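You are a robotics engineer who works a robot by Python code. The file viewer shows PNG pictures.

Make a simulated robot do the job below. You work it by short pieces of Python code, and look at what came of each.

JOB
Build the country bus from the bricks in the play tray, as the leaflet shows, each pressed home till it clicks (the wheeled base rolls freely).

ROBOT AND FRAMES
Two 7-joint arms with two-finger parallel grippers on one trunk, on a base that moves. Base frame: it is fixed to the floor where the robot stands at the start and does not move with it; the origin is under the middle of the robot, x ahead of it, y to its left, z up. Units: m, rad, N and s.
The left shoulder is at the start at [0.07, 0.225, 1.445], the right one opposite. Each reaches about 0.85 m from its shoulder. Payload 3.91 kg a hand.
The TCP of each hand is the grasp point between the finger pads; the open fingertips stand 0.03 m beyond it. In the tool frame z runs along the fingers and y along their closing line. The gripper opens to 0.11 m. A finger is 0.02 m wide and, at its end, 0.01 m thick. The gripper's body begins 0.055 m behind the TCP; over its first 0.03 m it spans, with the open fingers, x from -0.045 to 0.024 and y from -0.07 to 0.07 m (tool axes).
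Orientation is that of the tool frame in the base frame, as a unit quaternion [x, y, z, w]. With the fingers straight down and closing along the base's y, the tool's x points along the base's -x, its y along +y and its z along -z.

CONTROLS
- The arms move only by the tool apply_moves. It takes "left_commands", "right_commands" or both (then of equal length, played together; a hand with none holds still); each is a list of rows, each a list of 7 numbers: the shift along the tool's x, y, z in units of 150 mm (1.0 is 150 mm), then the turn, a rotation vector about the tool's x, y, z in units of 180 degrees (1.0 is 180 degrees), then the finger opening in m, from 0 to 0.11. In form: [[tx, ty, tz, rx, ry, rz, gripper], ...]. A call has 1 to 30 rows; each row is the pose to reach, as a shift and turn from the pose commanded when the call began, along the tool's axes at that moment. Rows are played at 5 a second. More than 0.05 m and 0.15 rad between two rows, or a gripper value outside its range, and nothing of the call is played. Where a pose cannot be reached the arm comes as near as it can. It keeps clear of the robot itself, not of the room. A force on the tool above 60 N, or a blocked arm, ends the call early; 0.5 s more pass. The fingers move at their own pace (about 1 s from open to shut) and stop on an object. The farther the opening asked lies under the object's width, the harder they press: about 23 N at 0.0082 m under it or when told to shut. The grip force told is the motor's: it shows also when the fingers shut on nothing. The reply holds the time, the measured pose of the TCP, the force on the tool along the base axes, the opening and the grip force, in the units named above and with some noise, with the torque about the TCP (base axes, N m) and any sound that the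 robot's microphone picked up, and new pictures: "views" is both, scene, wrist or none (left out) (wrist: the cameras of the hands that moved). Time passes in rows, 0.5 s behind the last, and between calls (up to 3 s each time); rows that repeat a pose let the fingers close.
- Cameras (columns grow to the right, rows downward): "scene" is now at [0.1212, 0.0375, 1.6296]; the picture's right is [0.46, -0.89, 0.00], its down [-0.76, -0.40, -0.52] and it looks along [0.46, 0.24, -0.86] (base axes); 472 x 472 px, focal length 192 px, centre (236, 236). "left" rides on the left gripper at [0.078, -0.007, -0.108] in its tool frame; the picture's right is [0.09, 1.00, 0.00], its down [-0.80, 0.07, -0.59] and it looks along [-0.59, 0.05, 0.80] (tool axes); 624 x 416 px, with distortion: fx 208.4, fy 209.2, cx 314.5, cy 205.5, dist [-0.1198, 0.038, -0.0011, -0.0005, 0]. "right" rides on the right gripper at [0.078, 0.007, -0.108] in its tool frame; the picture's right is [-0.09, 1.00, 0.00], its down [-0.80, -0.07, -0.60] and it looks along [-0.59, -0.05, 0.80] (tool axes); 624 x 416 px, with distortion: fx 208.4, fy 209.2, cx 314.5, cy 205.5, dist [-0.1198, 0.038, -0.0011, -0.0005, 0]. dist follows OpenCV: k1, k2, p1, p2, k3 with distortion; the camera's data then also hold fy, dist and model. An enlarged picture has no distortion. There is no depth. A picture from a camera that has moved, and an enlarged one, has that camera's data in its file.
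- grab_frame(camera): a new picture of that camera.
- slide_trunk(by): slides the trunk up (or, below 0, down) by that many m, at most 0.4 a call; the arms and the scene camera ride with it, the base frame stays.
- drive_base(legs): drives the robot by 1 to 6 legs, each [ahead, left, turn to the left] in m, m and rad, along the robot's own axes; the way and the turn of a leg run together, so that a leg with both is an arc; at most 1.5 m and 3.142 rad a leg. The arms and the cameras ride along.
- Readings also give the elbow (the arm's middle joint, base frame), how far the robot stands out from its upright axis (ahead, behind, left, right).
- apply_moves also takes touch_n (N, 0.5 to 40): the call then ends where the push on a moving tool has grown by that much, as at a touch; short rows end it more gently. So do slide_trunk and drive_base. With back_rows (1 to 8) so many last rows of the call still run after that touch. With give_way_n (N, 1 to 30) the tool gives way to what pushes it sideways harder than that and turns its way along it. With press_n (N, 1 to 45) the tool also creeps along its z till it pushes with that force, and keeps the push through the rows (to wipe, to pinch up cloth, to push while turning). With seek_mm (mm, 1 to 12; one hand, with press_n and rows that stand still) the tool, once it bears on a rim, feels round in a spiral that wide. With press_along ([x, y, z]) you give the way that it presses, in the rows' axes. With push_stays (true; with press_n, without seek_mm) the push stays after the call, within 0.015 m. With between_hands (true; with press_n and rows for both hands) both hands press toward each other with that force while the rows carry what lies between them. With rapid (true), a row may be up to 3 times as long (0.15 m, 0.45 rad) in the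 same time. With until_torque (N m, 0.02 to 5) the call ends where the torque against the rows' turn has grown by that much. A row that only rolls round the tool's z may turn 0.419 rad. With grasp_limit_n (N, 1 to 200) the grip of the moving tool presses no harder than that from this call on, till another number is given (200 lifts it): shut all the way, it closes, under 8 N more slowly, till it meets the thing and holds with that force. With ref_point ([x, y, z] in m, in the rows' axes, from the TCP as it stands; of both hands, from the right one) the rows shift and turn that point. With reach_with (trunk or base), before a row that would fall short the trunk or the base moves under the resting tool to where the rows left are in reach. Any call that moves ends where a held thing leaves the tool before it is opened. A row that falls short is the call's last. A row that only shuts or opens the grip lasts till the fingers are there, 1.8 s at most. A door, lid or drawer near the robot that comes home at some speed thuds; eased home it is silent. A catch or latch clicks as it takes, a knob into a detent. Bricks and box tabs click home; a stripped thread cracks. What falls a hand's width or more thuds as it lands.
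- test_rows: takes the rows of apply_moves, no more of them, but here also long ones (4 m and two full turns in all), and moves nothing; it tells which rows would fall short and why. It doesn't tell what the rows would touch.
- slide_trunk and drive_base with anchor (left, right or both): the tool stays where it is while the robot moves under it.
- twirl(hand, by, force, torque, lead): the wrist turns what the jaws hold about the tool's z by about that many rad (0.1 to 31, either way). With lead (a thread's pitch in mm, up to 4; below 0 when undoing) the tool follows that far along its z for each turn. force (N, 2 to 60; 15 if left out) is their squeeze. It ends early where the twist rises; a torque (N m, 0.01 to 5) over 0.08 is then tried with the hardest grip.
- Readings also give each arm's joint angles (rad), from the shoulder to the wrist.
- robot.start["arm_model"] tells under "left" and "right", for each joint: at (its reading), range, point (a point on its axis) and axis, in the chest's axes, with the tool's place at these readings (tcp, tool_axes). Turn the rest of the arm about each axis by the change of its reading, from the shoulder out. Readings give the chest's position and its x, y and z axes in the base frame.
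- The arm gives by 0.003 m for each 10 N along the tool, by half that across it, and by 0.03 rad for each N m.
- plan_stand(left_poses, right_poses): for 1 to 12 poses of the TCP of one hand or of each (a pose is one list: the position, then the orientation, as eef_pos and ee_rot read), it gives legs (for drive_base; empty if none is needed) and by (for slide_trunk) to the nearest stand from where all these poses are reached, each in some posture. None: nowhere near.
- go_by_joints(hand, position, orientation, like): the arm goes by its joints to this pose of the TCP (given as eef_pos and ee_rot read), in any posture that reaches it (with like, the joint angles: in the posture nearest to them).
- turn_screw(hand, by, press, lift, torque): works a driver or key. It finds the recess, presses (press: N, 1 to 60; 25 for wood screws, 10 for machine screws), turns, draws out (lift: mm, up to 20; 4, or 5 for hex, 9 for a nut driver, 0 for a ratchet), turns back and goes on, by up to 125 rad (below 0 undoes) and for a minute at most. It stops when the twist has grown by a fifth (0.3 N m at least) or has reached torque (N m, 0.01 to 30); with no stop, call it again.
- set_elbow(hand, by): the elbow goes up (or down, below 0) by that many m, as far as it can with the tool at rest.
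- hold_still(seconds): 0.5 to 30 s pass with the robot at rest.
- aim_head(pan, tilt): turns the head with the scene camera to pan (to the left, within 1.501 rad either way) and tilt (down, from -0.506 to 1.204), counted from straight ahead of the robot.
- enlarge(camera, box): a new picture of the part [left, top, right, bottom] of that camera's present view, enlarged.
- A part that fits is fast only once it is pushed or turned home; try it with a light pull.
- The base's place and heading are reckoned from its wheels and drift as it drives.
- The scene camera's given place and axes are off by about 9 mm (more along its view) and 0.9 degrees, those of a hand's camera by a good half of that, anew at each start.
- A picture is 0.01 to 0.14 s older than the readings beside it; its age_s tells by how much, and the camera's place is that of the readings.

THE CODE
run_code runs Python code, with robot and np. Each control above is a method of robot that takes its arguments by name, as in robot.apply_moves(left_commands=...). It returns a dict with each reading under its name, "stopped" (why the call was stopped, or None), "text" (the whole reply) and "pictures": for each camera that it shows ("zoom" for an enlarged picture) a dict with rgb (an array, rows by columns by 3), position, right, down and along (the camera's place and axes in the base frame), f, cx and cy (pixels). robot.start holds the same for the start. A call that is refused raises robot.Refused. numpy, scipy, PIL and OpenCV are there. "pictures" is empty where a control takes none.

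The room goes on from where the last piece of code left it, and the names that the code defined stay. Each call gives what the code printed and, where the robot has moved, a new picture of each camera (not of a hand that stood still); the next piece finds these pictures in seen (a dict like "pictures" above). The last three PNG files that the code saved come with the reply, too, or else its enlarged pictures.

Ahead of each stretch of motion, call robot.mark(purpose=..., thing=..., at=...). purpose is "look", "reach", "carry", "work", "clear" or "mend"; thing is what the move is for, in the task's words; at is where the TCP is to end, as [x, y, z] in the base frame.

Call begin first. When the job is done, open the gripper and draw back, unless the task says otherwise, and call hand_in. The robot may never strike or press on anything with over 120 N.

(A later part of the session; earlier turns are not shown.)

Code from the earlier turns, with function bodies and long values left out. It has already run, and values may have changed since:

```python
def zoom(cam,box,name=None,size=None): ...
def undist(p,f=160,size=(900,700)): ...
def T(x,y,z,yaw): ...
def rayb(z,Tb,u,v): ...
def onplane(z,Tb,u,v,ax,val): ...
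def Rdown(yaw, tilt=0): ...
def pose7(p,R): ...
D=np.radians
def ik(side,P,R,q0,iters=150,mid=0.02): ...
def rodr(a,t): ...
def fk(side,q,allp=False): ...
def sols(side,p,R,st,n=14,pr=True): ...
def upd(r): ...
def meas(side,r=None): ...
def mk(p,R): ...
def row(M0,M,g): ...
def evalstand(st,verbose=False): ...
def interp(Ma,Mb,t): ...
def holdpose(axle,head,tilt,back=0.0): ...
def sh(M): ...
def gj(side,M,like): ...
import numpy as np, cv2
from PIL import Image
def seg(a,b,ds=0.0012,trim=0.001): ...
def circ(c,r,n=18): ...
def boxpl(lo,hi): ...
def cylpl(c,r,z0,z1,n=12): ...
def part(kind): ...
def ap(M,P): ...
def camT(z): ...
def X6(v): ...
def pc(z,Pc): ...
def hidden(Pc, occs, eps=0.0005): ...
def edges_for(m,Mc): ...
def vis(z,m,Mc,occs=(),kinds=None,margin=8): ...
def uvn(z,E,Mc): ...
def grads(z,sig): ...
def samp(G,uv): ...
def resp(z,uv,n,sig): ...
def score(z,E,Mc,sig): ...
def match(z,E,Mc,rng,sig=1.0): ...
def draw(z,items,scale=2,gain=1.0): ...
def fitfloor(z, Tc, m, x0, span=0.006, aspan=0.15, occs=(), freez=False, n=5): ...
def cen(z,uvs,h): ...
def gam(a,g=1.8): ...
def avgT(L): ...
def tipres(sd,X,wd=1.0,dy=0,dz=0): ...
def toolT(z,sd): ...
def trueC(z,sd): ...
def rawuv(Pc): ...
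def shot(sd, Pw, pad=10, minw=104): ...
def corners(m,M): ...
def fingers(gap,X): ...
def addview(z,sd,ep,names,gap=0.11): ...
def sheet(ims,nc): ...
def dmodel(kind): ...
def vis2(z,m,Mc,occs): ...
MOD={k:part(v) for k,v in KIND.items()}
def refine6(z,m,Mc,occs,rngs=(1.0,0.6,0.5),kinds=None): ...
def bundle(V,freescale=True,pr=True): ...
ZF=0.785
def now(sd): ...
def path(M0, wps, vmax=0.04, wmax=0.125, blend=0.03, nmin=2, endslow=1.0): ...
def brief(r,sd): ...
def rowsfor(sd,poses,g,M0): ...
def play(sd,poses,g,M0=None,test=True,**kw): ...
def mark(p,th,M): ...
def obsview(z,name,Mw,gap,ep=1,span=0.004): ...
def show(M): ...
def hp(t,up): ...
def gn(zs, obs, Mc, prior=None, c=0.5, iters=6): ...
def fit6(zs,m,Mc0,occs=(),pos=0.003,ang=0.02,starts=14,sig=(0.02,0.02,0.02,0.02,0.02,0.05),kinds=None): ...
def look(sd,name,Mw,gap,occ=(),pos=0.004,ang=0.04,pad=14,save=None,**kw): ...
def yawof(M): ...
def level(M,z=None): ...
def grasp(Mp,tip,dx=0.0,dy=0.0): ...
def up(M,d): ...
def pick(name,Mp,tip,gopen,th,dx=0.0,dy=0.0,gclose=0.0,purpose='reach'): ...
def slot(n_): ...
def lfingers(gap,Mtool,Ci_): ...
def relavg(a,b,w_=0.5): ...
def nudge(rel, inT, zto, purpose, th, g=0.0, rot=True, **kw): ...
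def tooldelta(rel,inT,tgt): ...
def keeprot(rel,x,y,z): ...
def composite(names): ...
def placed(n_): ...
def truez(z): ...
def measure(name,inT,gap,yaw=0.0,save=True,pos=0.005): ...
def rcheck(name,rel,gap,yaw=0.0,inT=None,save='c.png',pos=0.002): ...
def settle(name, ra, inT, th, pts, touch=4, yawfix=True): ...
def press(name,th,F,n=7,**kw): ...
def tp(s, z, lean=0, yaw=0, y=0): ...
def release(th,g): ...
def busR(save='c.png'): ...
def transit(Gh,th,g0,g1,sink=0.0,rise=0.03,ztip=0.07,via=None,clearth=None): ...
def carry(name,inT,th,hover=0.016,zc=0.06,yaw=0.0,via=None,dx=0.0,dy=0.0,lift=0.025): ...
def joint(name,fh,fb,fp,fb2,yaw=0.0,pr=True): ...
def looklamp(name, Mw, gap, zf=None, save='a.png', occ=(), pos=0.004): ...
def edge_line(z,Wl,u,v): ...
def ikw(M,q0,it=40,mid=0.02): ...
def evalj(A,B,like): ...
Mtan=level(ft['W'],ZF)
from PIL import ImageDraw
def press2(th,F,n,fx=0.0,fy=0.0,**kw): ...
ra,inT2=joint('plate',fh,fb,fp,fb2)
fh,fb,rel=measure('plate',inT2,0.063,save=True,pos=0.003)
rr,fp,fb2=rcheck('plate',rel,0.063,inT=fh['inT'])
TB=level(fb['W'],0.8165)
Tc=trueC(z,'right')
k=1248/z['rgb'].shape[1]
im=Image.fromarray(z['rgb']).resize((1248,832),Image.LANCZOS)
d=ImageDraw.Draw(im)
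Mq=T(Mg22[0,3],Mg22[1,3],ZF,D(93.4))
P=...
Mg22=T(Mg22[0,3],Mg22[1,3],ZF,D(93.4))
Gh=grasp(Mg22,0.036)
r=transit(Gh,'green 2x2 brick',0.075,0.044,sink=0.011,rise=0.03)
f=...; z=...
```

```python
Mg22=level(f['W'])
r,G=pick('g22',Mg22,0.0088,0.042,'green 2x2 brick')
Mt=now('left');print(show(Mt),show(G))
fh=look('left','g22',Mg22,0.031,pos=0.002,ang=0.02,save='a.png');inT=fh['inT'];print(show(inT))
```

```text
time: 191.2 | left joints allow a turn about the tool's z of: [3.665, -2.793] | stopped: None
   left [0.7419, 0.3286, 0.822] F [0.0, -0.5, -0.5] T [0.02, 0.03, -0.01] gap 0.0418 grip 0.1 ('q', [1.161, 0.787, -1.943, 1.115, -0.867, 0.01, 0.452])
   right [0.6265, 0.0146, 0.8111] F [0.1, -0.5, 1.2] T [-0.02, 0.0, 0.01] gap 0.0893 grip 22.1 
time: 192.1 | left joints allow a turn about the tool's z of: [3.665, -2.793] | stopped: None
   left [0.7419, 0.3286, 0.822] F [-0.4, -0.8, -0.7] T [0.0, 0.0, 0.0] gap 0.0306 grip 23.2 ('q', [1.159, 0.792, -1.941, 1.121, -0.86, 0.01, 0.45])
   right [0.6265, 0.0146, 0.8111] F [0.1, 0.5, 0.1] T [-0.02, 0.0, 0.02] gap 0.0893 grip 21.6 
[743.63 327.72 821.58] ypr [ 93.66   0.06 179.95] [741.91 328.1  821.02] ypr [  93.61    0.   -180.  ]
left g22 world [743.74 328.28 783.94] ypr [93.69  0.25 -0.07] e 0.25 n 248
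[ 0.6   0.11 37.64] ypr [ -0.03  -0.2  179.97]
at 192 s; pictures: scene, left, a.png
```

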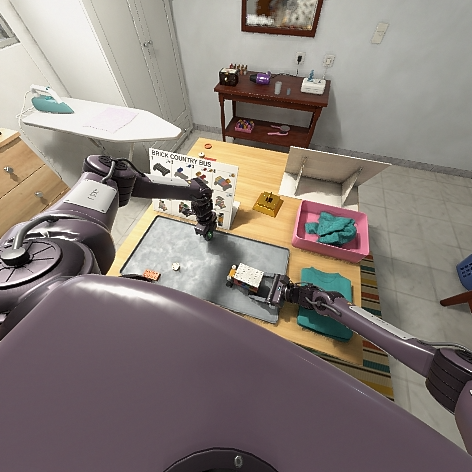

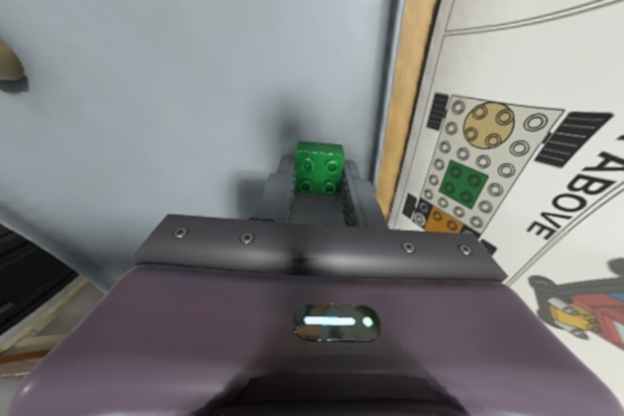

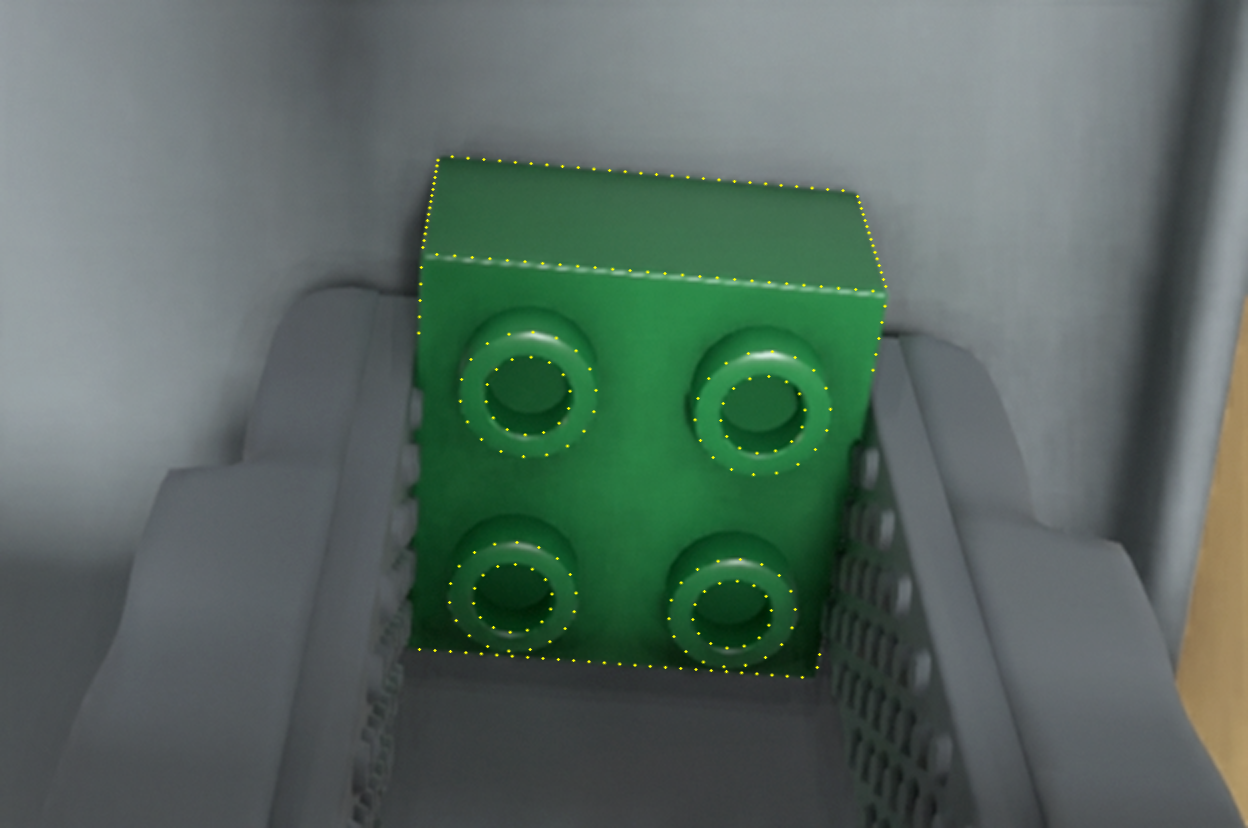

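```python
m=MOD['plate'];print(m['h'],m['E'][:,2].max(),m['E'][:,2].max()-m['h'])
z=zoom('right',[236,40,340,110],'a.png',1248)
```

```text
0.006349012022135898 0.010619496348402258 0.004270484326266359
at 192 s; pictures: a.png
```

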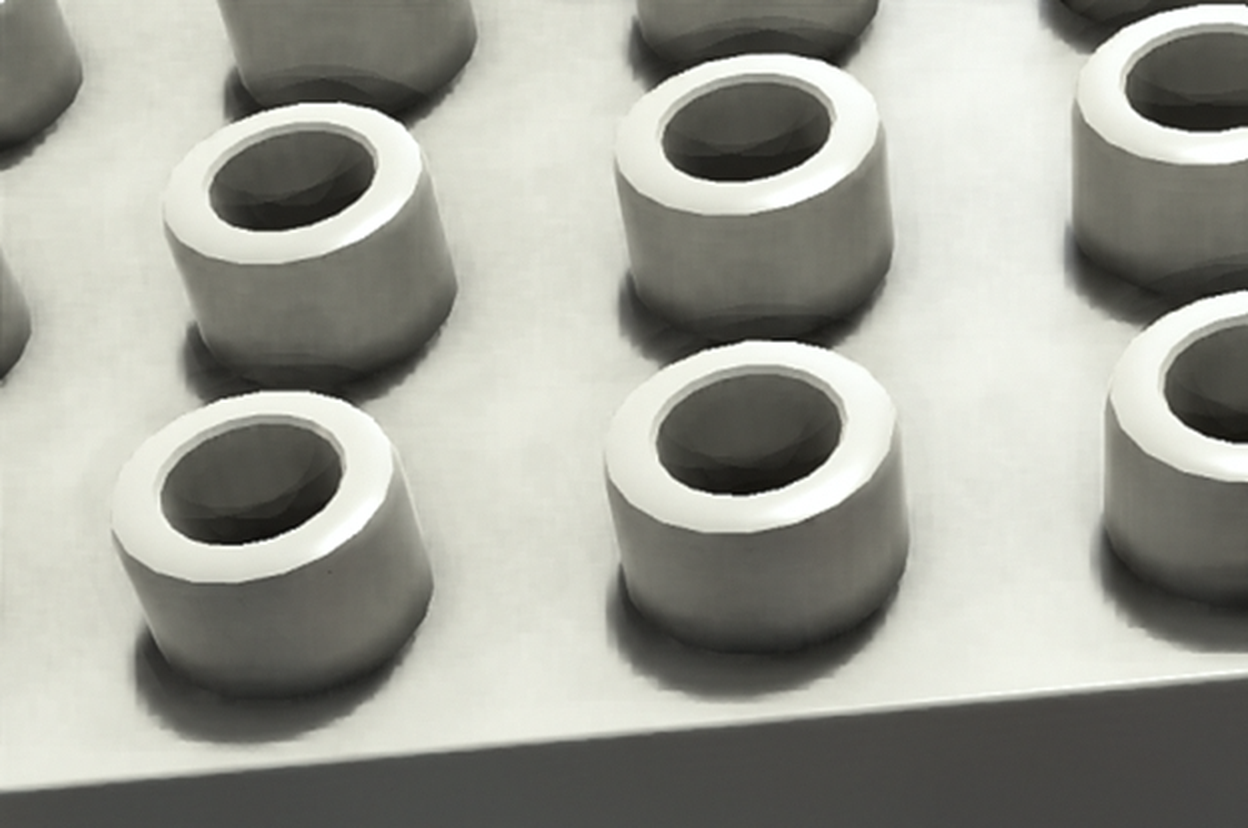

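```python
def carry2(name,inT,th,hover=0.016,frac=0.55,yaw=0.0):
    M0=now('left');Gt=level(TB)@slot(name)@T(0,0,hover,yaw)@np.linalg.inv(inT)
    zt=Gt[2,3]+0.02;A=up(M0,zt-M0[2,3]);Z=up(Gt,0.02)
    ps=path(M0,[up(M0,0.04),interp(A,Z,frac),interp(A,Z,0.97),Gt],vmax=0.042,wmax=0.13,blend=0.035,endslow=1.4)
    mark('carry',th,Gt);r=play('left',ps,0.0,M0);return r,Gt
r,Gt=carry2('g22',inT,'green 2x2 brick',hover=0.016)
if r and not r['stopped']:
    fh,fb,rel=measure('g22',inT,0.0306)
    rr,fp,fb2=rcheck('g22',rel,0.0306,inT=fh['inT'])
    ra,inT2=joint('g22',fh,fb,fp,fb2)
```

```text
time: 194.7 | left joints allow a turn about the tool's z of: [4.538, -1.745] | stopped: None
   left [0.6222, 0.0815, 0.935] F [0.3, 0.1, -0.6] T [0.01, 0.01, 0.01] gap 0.0306 grip 22.4 ('q', [1.312, 0.618, -1.861, 1.904, -1.227, -0.325, 1.323])
   right [0.6273, 0.0121, 0.8112] F [0.2, -0.1, -0.2] T [-0.04, -0.02, -0.01] gap 0.0893 grip 21.8 
left g22 world [623.8   82.64 896.95] ypr [93.65  0.05 -0.04] e 0.32 n 243
left base world [624.41  82.95 815.91] ypr [93.66  0.39 -0.26] e 0.31 n 1096
in hand [ 0.61  0.2  37.45] ypr [ -0.04  -0.34 179.85] 
rel to slot [-0.83  0.26 17.04] ypr [-0.   -0.34  0.22]
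Traceback (most recent call last):
  File "code119", line 10, in <module>
    rr,fp,fb2=rcheck('g22',rel,0.0306,inT=fh['inT'])
              ~~~~~~^^^^^^^^^^^^^^^^^^^^^^^^^^^^^^^^
  File "code46", line 16, in rcheck
    zb=shot('right',np.r_[corners(MOD['base'],Wb),corners(MOD[name],Wp)],6)
  File "code24", line 12, in shot
    z=zoom(sd,[c[0]-w_/2,c[1]-h_/2,c[0]+w_/2,c[1]+h_/2]);z['sd']=sd;return z
  File "code2", line 2, in zoom
    r=robot.enlarge(camera=cam,box=[float(b) for b in box])
Refused: -52.661368776261384 is not a number from 0 to 624
at 195 s; pictures: scene, left, a.png, b.png
```

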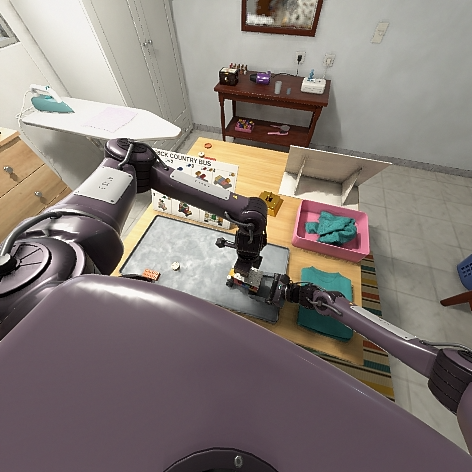

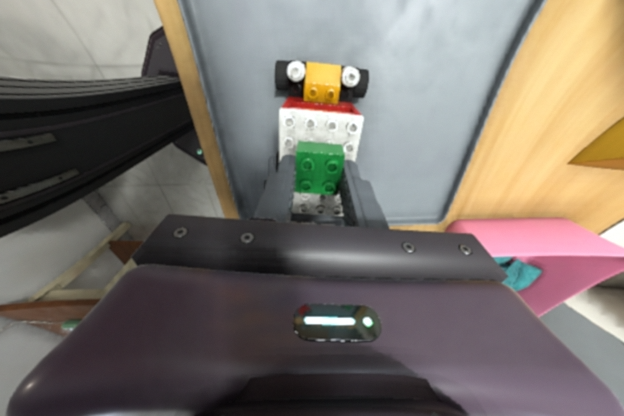

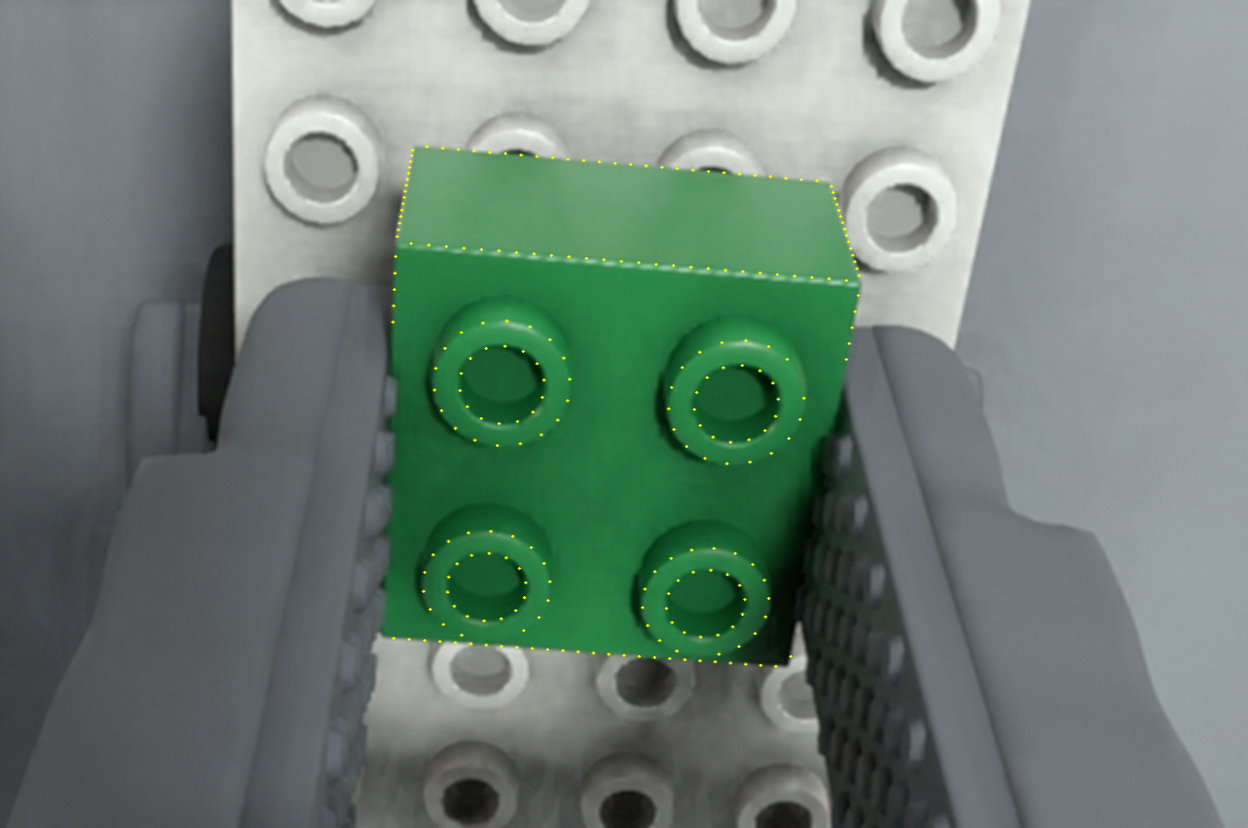

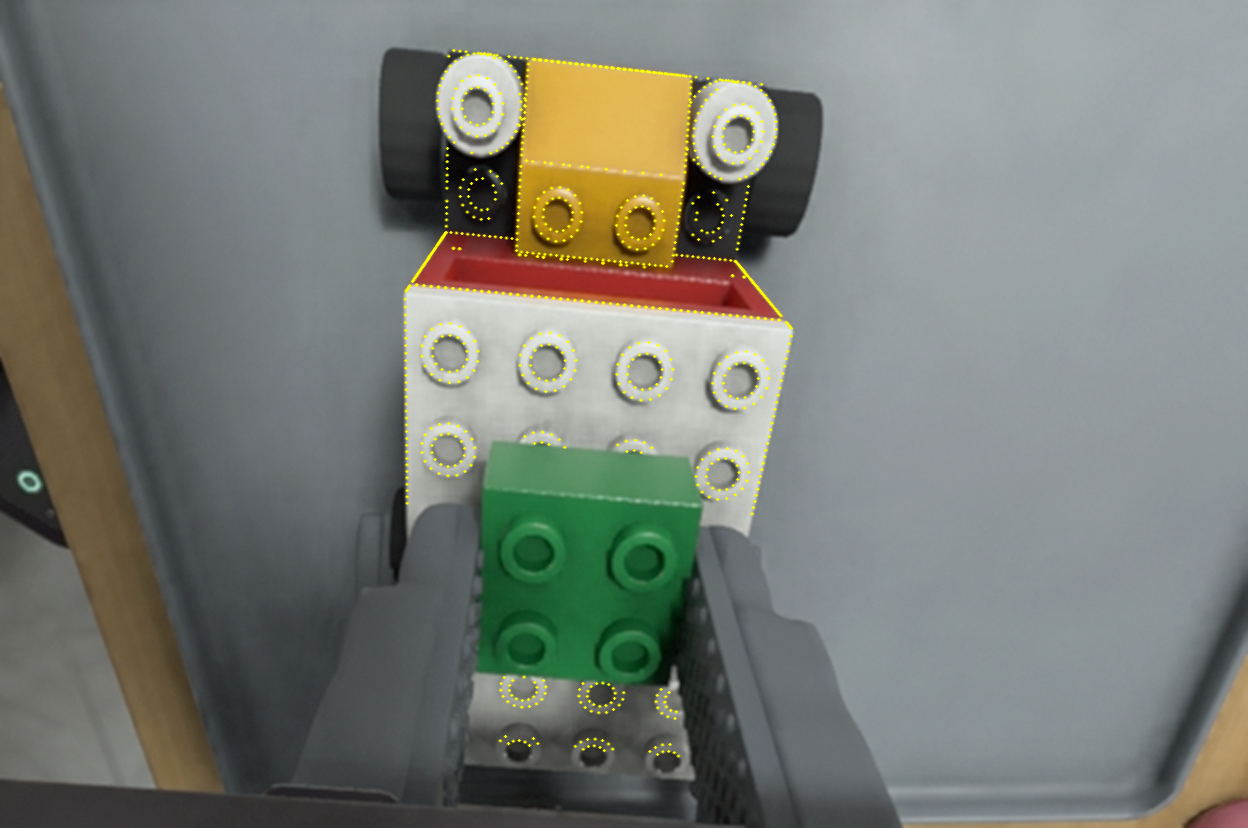

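```python
ra=rel;inT2=fh['inT'];TB=level(fb['W'],0.8165)
r=settle('g22',ra,inT2,'green 2x2 brick',[(0.0003,0,0.012),(0.0004,0,0.008),(0.0004,0,0.005),(0.0004,0,0.003),(0.0003,0,0.001),(0.0003,0,-0.002)],touch=3.5)
fh,fb,rel=measure('g22',inT2,0.0306,save=True,pos=0.003)
z=zoom('right',[220,0,400,120],'c.png',1100)
```

```text
time: 196.3 | left joints allow a turn about the tool's z of: [4.538, -1.745] | stopped in row 5 (left hand): the force on the tool changed by as much as was asked; the commanded pose now lies on the row's line, as far along as the tool got | stopped: stopped in row 5 (left hand): the force on the tool changed by as much as was asked; the commanded pose now lies on the row's line, as far along as the tool got
   left [0.6227, 0.0812, 0.921] F [0.7, -0.4, -0.5] T [0.0, 0.01, 0.02] gap 0.0306 grip 23.0 ('q', [1.285, 0.616, -1.873, 1.878, -1.194, -0.349, 1.293])
   right [0.6271, 0.0124, 0.8114] F [-0.7, -0.3, 0.3] T [0.02, 0.01, 0.01] gap 0.0893 grip 21.9 
left g22 world [623.87  82.17 884.77] ypr [93.62  0.28 -0.06] e 0.32 n 242
left base world [624.17  81.72 817.95] ypr [93.65  0.56 -0.17] e 0.31 n 1030
in hand [ 0.54  0.16 37.62] ypr [ -0.05  -0.36 179.95] 
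rel to slot [-0.19  0.08  2.82] ypr [-0.03 -0.29  0.11]
at 196 s; pictures: scene, left, a.png, b.png, c.png
```

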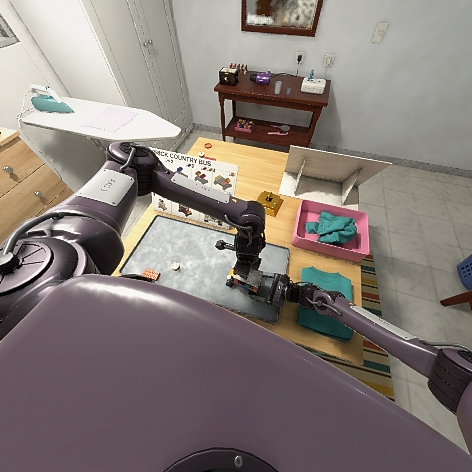

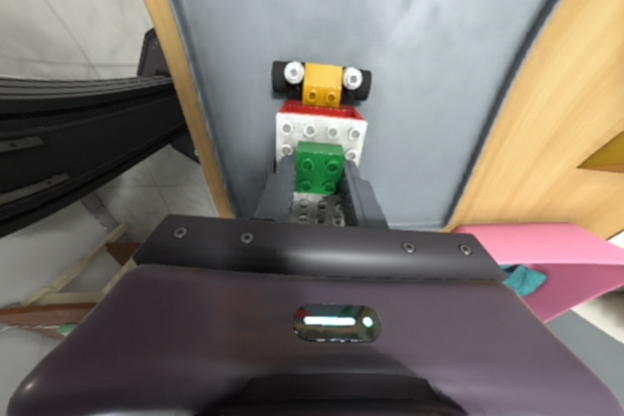

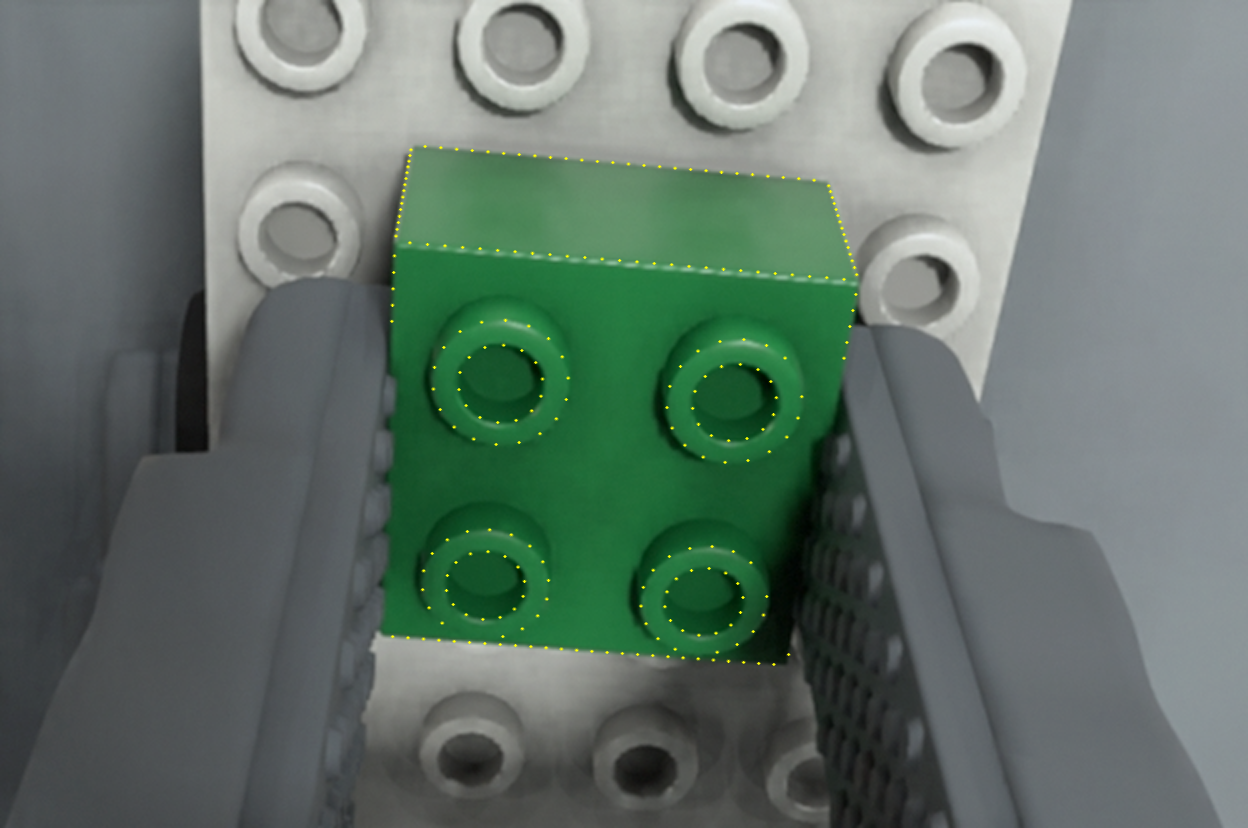

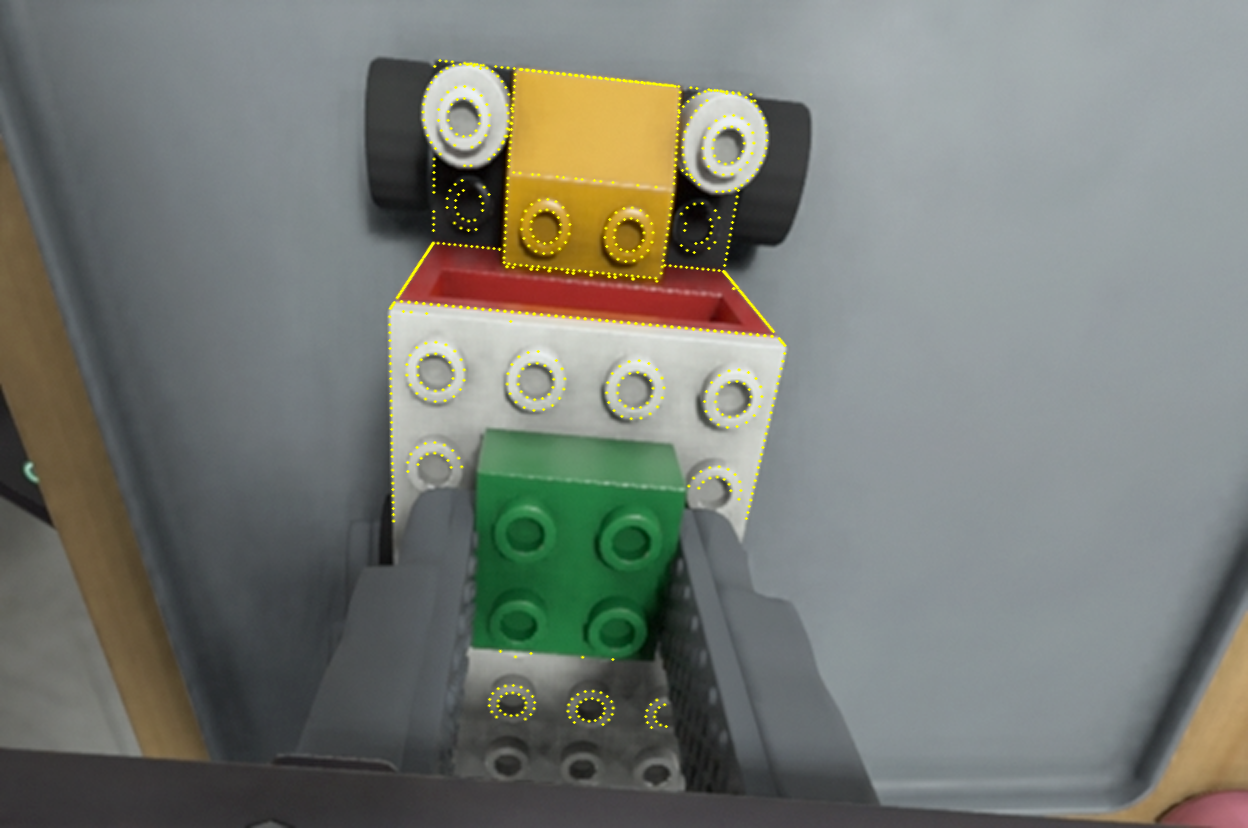

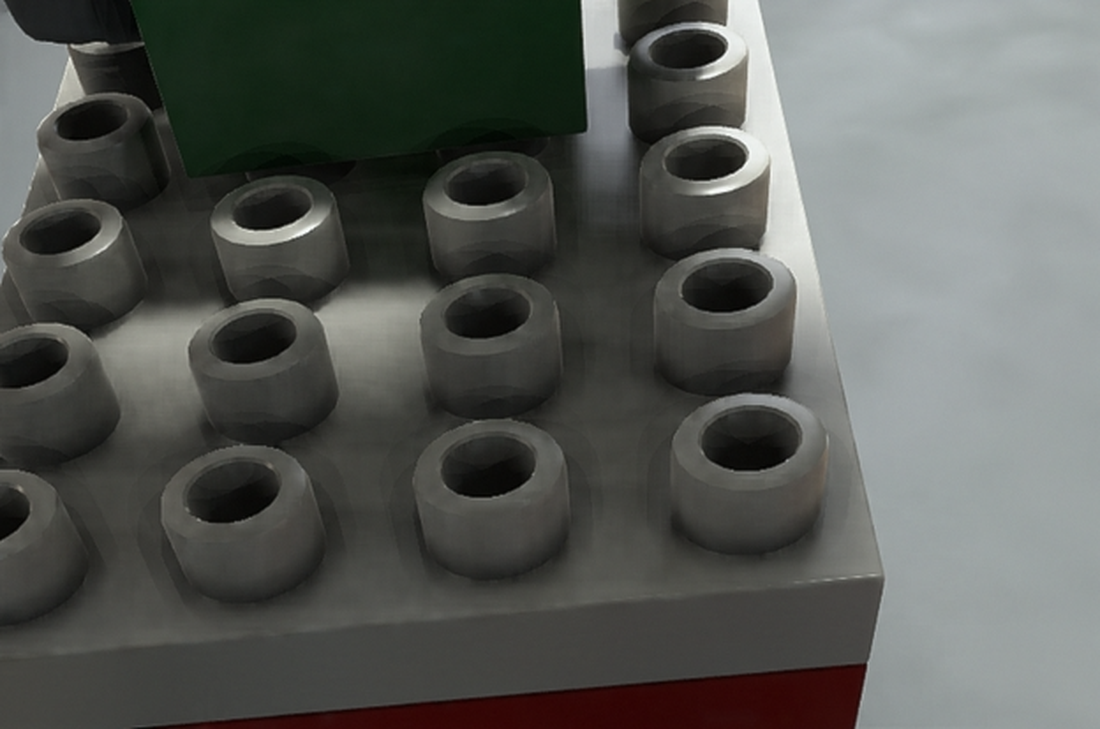

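```python
r=press2('green 2x2 brick',21,7,fx=0.001,fy=-0.0005)
fh,fb,rel=measure('g22',inT2,0.0306,save=False,pos=0.003)
z=zoom('right',[220,0,400,120],'c.png',1100)
```

```text
time: 198.1 | left joints allow a turn about the tool's z of: [4.538, -1.745] | heard: click | stopped: None
   left [0.6224, 0.0808, 0.9178] F [-0.8, 0.1, 18.3] T [0.02, 0.07, 0.02] gap 0.0306 grip 23.7 ('q', [1.276, 0.614, -1.873, 1.866, -1.185, -0.353, 1.281])
   right [0.627, 0.012, 0.8109] F [0.0, -0.2, 0.4] T [-0.08, 0.0, 0.0] gap 0.0893 grip 21.2 
left g22 world [623.88  81.54 879.5 ] ypr [93.75  0.3  -0.15] e 0.32 n 246
left base world [624.16  81.46 815.58] ypr [93.77  0.26 -0.23] e 0.3 n 1025
in hand [ 0.58  0.16 37.51] ypr [ -0.08  -0.31 179.98] 
rel to slot [-0.2   0.02 -0.08] ypr [-0.03  0.05  0.08]
at 198 s; pictures: scene, left, c.png
```

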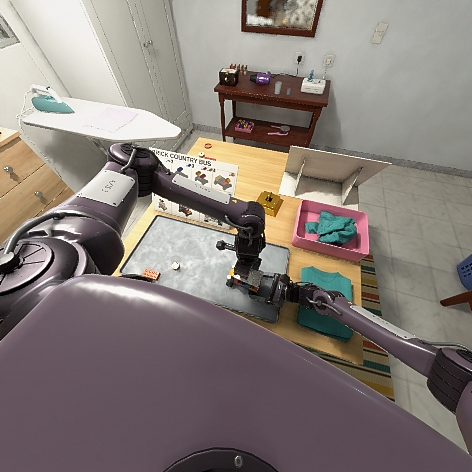

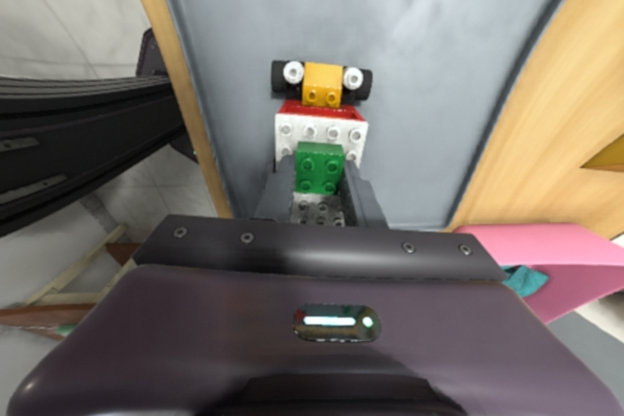

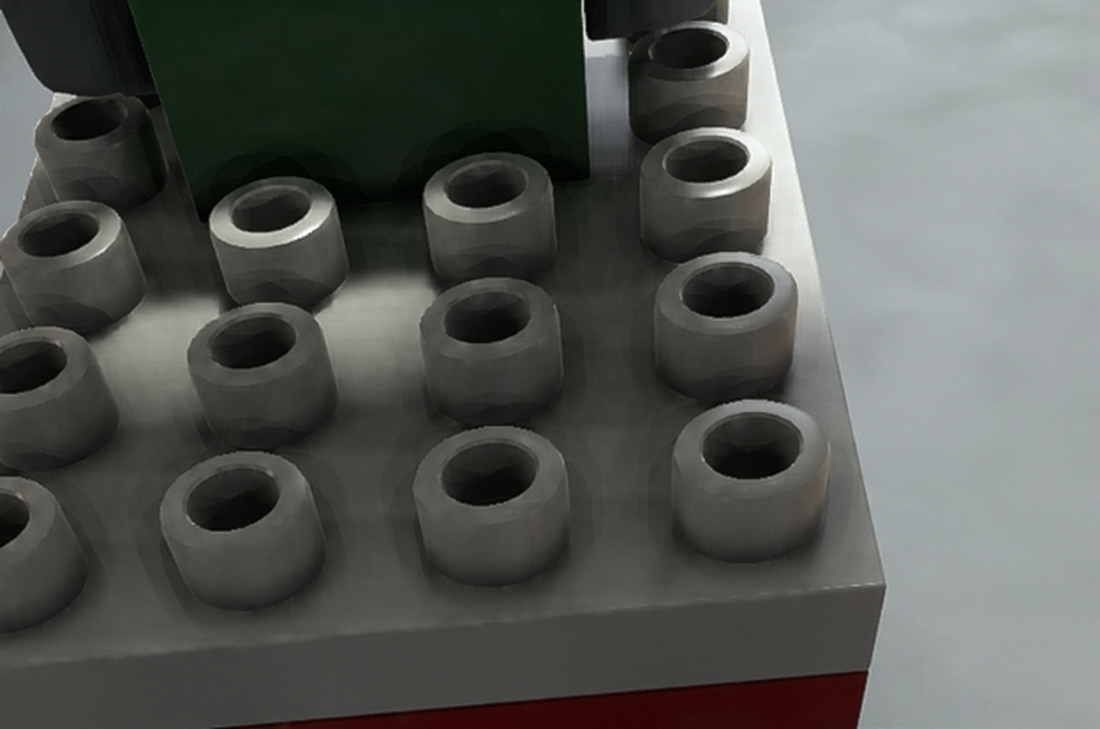

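```python
placed('g22');TB=level(fb['W'],0.8165)
r=release('green 2x2 brick',0.042)
print(show(Mtan))
Gh=grasp(Mtan,0.036)
Mn=now('left');M0=up(Mn,-0.008)
A=up(Mn,0.04);E_=up(Gh,0.03)
P1=interp(A,up(E_,A[2,3]-E_[2,3]),0.3)
ps=path(Mn,[A,P1,interp(A,E_,0.97),Gh],vmax=0.042,wmax=0.13,blend=0.026,endslow=1.3)
print([tuple(np.round(M[:3,3],3)) for M in ps])
mark('reach','tan round brick',Gh)
r=play('left',ps,[0.042 if i<4 else 0.044 for i in range(len(ps))],M0)
if r and not r['stopped']:
    f=look('left','tan',Mtan,0.044,pos=0.005,ang=0.05,save='a.png');print(show(f['inT']))
    z=zoom('scene',[220,254,272,306],'b.png',1000)
```

```text
time: 199.3 | left joints allow a turn about the tool's z of: [4.538, -1.745] | stopped: None
   left [0.6235, 0.0814, 0.9175] F [-0.1, -0.4, -0.8] T [0.01, -0.02, 0.0] gap 0.0417 grip 0.1 ('q', [1.276, 0.618, -1.871, 1.869, -1.183, -0.354, 1.279])
   right [0.6275, 0.0122, 0.8115] F [0.8, -0.3, -0.3] T [-0.01, -0.02, -0.04] gap 0.0893 grip 21.6 
[544.04 373.94 785.  ] ypr [136.81   0.     0.  ]
[(np.float64(0.625), np.float64(0.081), np.float64(0.927)), (np.float64(0.624), np.float64(0.086), np.float64(0.956)), (np.float64(0.613), np.float64(0.124), np.float64(0.957)), (np.float64(0.602), np.float64(0.162), np.float64(0.957)), (np.float64(0.592), np.float64(0.199), np.float64(0.946)), (np.float64(0.582), np.float64(0.235), np.float64(0.932)), (np.float64(0.572), np.float64(0.271), np.float64(0.919)), (np.float64(0.562), np.float64(0.308), np.float64(0.905)), (np.float64(0.552), np.float64(0.344), np.float64(0.891)), (np.float64(0.546), np.float64(0.367), np.float64(0.875)), (np.float64(0.544), np.float64(0.372), np.float64(0.857)), (np.float64(0.544), np.float64(0.374), np.float64(0.851))]
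time: 202.3 | left joints allow a turn about the tool's z of: [4.014, -1.92] | stopped: None
   left [0.54, 0.3773, 0.8542] F [0.2, -0.6, -0.4] T [-0.01, 0.02, -0.01] gap 0.0436 grip 0.1 ('q', [1.124, 1.435, -2.021, 1.834, -0.717, -0.264, 1.112])
   right [0.6266, 0.0133, 0.8116] F [0.2, 0.5, 0.3] T [-0.03, -0.05, 0.0] gap 0.0893 grip 21.8 
left tan world [545.33 370.82 786.13] ypr [136.98   0.18  -0.18] e 0.38 n 256
[-7.73 -1.55 69.01] ypr [  -0.21   -0.37 -179.9 ]
at 202 s; pictures: scene, left, a.png, b.png
```

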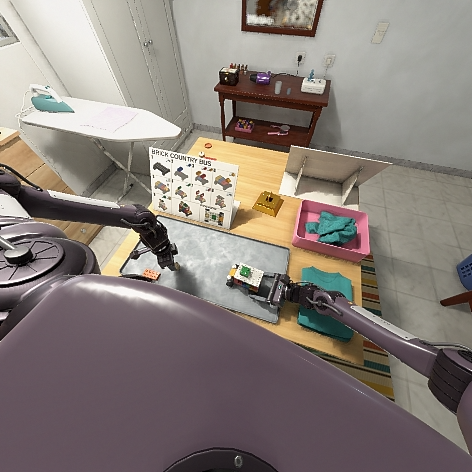

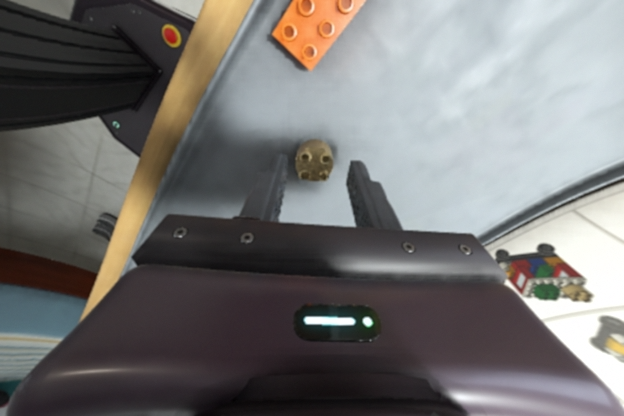

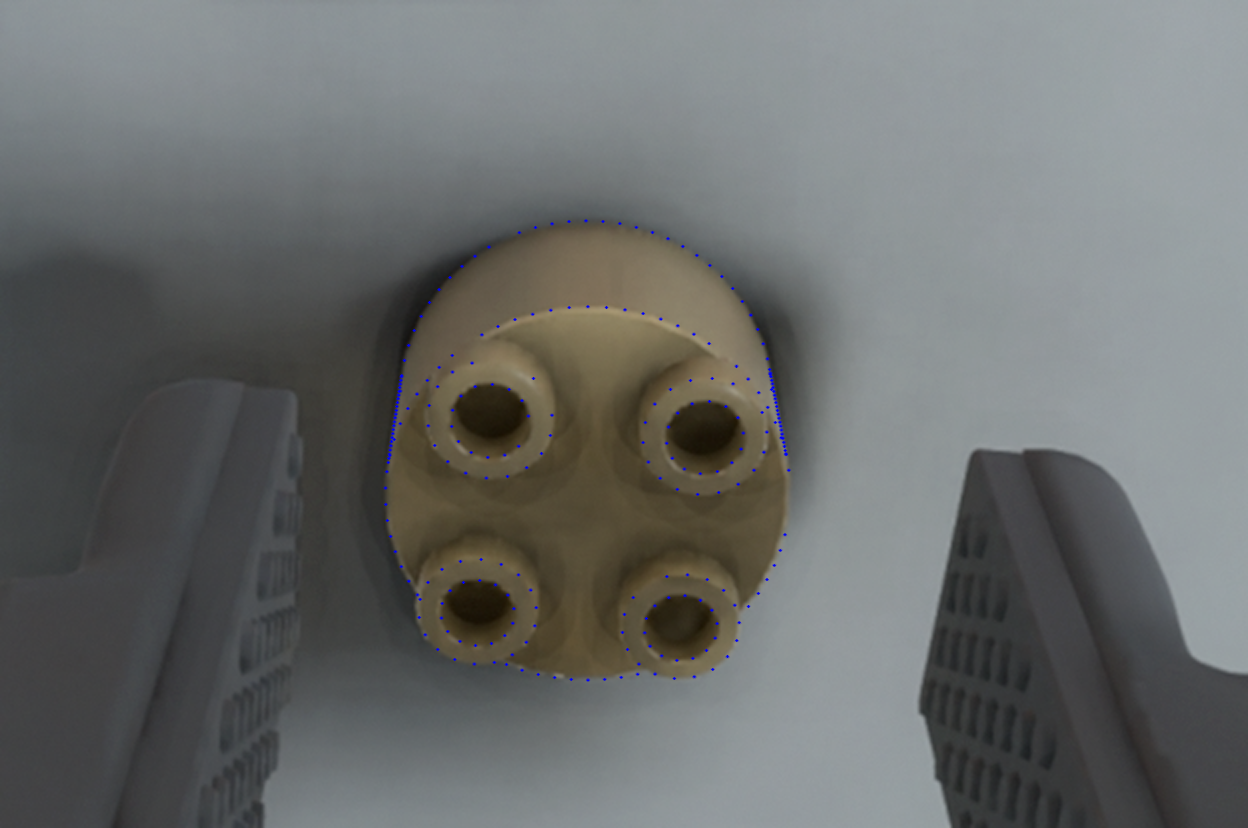

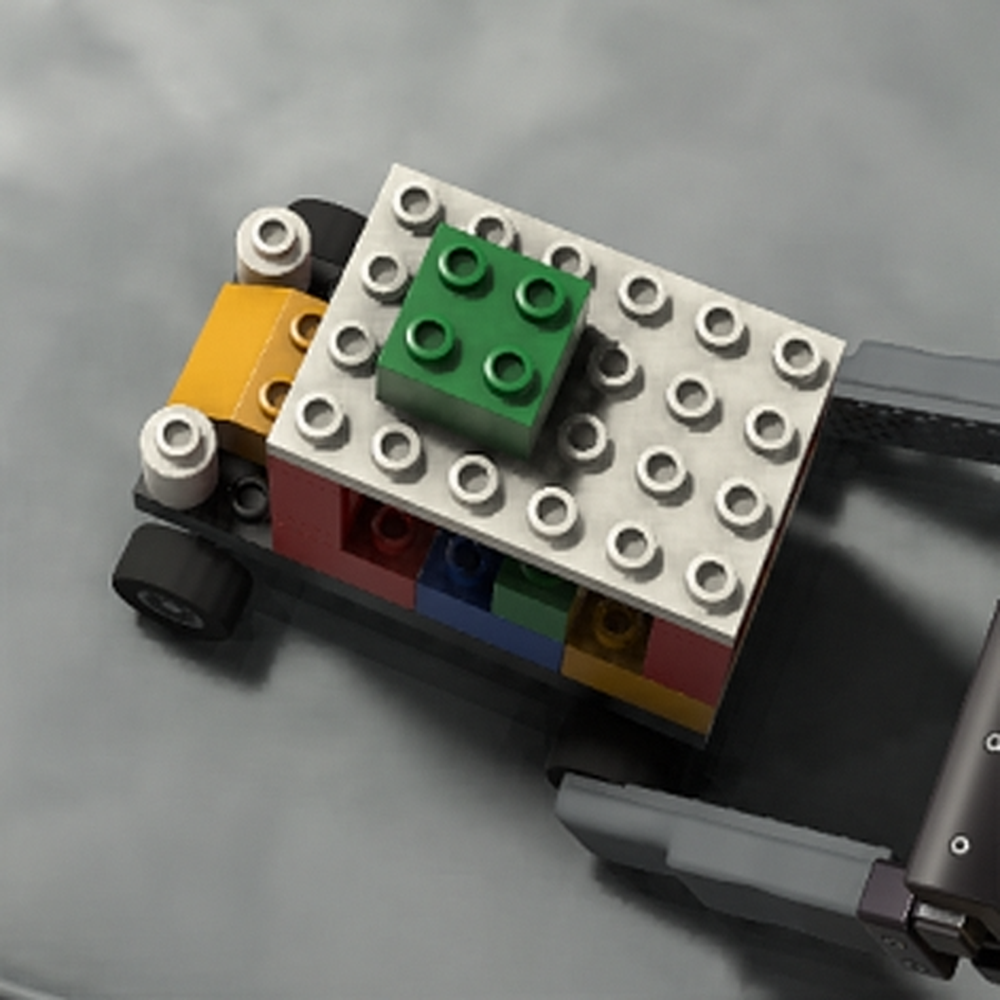

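```python
Mtan=level(f['W']);M0=f['tool'];G=grasp(Mtan,0.0085)
ps=[]
for u,v in((0.7,0.25),(1,0.6),(1,1)):
    M=interp(M0,G,u);M[2,3]=M0[2,3]+(G[2,3]-M0[2,3])*v;ps.append(M)
mark('reach','tan round brick',G)
r=play('left',ps,0.043,M0,test=False,touch_n=6)
if not r['stopped']:
    r=upd(robot.apply_moves(left_commands=[[0,0,0,0,0,0,0.0]]));brief(r,'left')
    fh=look('left','tan',Mtan,0.031,pos=0.002,ang=0.03,save='a.png');inT=fh['inT'];print(show(inT))
```

```text
time: 204.0 | left joints allow a turn about the tool's z of: [4.189, -1.92] | stopped: None
   left [0.5435, 0.3701, 0.823] F [0.1, 0.8, 0.7] T [0.0, 0.0, -0.01] gap 0.0436 grip 0.1 ('q', [1.103, 1.323, -2.098, 1.74, -0.618, -0.251, 1.147])
   right [0.6266, 0.0133, 0.8115] F [-0.5, -0.5, 0.4] T [-0.02, -0.05, -0.01] gap 0.0893 grip 21.4 
time: 205.0 | left joints allow a turn about the tool's z of: [4.189, -1.92] | stopped: None
   left [0.5438, 0.3701, 0.8224] F [0.2, -0.3, 2.1] T [0.06, 0.02, -0.03] gap 0.031 grip 23.1 ('q', [1.105, 1.323, -2.096, 1.737, -0.623, -0.241, 1.147])
   right [0.6265, 0.0132, 0.8115] F [0.0, -0.1, 0.3] T [0.01, -0.01, -0.04] gap 0.0893 grip 22.2 
left tan world [544.57 370.18 785.  ] ypr [136.83   0.28  -0.02] e 0.4 n 216
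[-0.39  0.26 38.84] ypr [  0.47  -0.29 179.65]
at 205 s; pictures: scene, left, a.png
```

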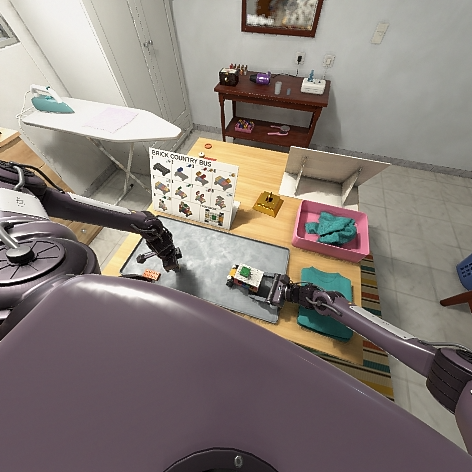

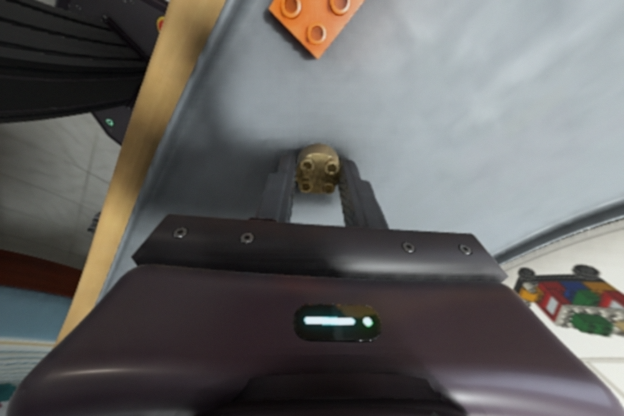

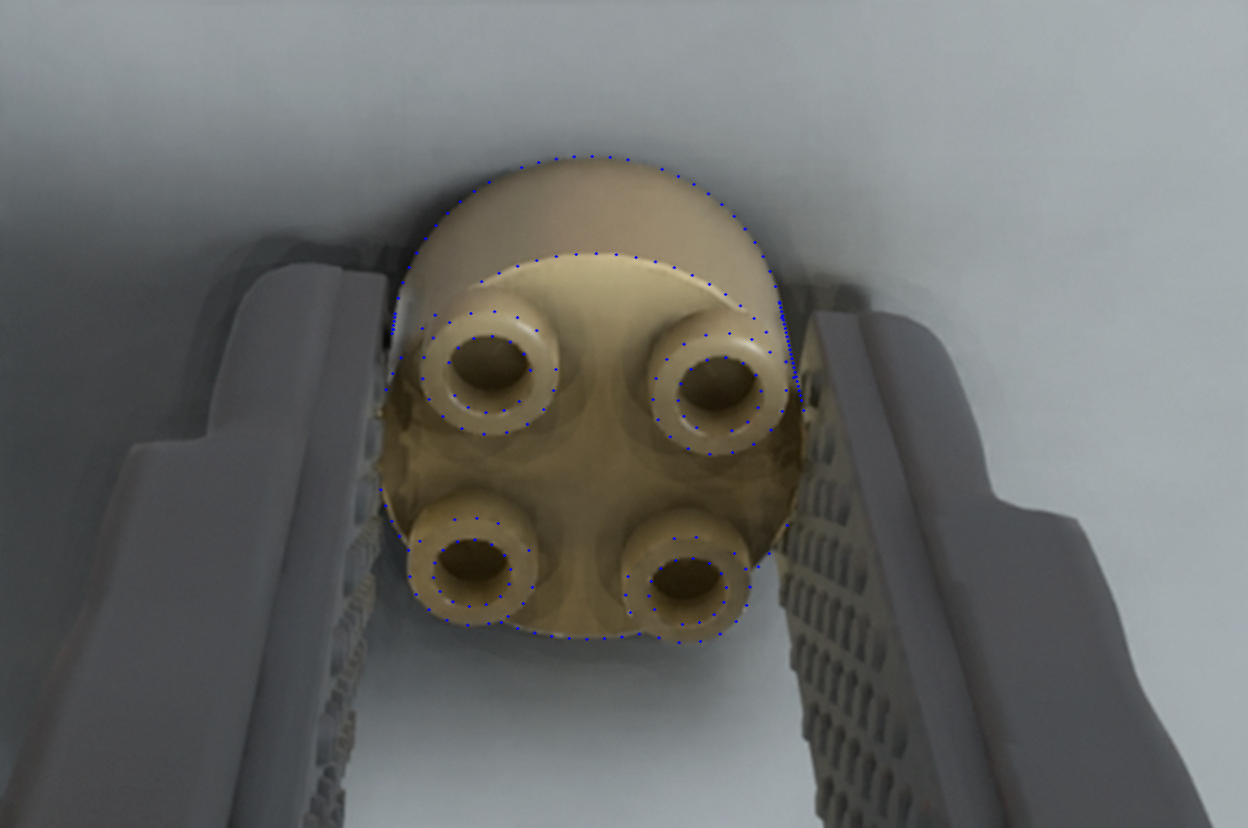

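```python
M0=now('left');Gt=level(TB)@slot('tan')@T(0.0005,0,0.016,0)@np.linalg.inv(inT)
Z=up(Gt,0.027);A=up(M0,Z[2,3]-M0[2,3])
ps=path(M0,[up(M0,0.04),interp(A,Z,0.52),interp(A,Z,0.98),Gt],vmax=0.042,wmax=0.13,blend=0.033,endslow=1.4)
print([tuple(np.round((np.linalg.inv(TB)@M@inT)[:3,3]*1000).tolist()) for M in ps])
mark('carry','tan round brick',Gt);r=play('left',ps,0.0,M0)
if r and not r['stopped']:
    fh,fb,rel=measure('tan',inT,0.031)
    z=zoom('right',[200,0,440,160],'c.png',1100)
```

```text
[(293.0, 60.0, -21.0), (288.0, 60.0, 9.0), (254.0, 53.0, 30.0), (218.0, 47.0, 50.0), (183.0, 41.0, 70.0), (147.0, 35.0, 90.0), (110.0, 28.0, 106.0), (70.0, 21.0, 107.0), (29.0, 14.0, 107.0), (-11.0, 6.0, 107.0), (-39.0, 1.0, 102.0), (-46.0, 0.0, 86.0), (-47.0, -0.0, 80.0)]
time: 208.1 | left joints allow a turn about the tool's z of: [4.712, -1.571] | stopped: None
   left [0.6282, 0.0323, 0.9331] F [0.9, 0.7, 0.0] T [0.01, 0.04, 0.01] gap 0.031 grip 23.0 ('q', [1.342, 0.44, -1.897, 1.819, -1.215, -0.291, 1.428])
   right [0.6277, 0.0131, 0.8114] F [0.3, 0.9, 0.0] T [-0.06, 0.0, -0.01] gap 0.0893 grip 22.2 
left tan world [628.87  32.42 894.62] ypr [93.52 -0.17 -0.52] e 0.38 n 234
left base world [624.86  81.93 817.84] ypr [93.67 -0.77 -0.23] e 0.42 n 912
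in hand [-0.46  0.33 39.12] ypr [  0.45  -0.32 179.5 ] 
rel to slot [-0.64 -1.15 13.44] ypr [-0.14  0.6  -0.29]
at 208 s; pictures: scene, left, a.png, b.png, c.png
```

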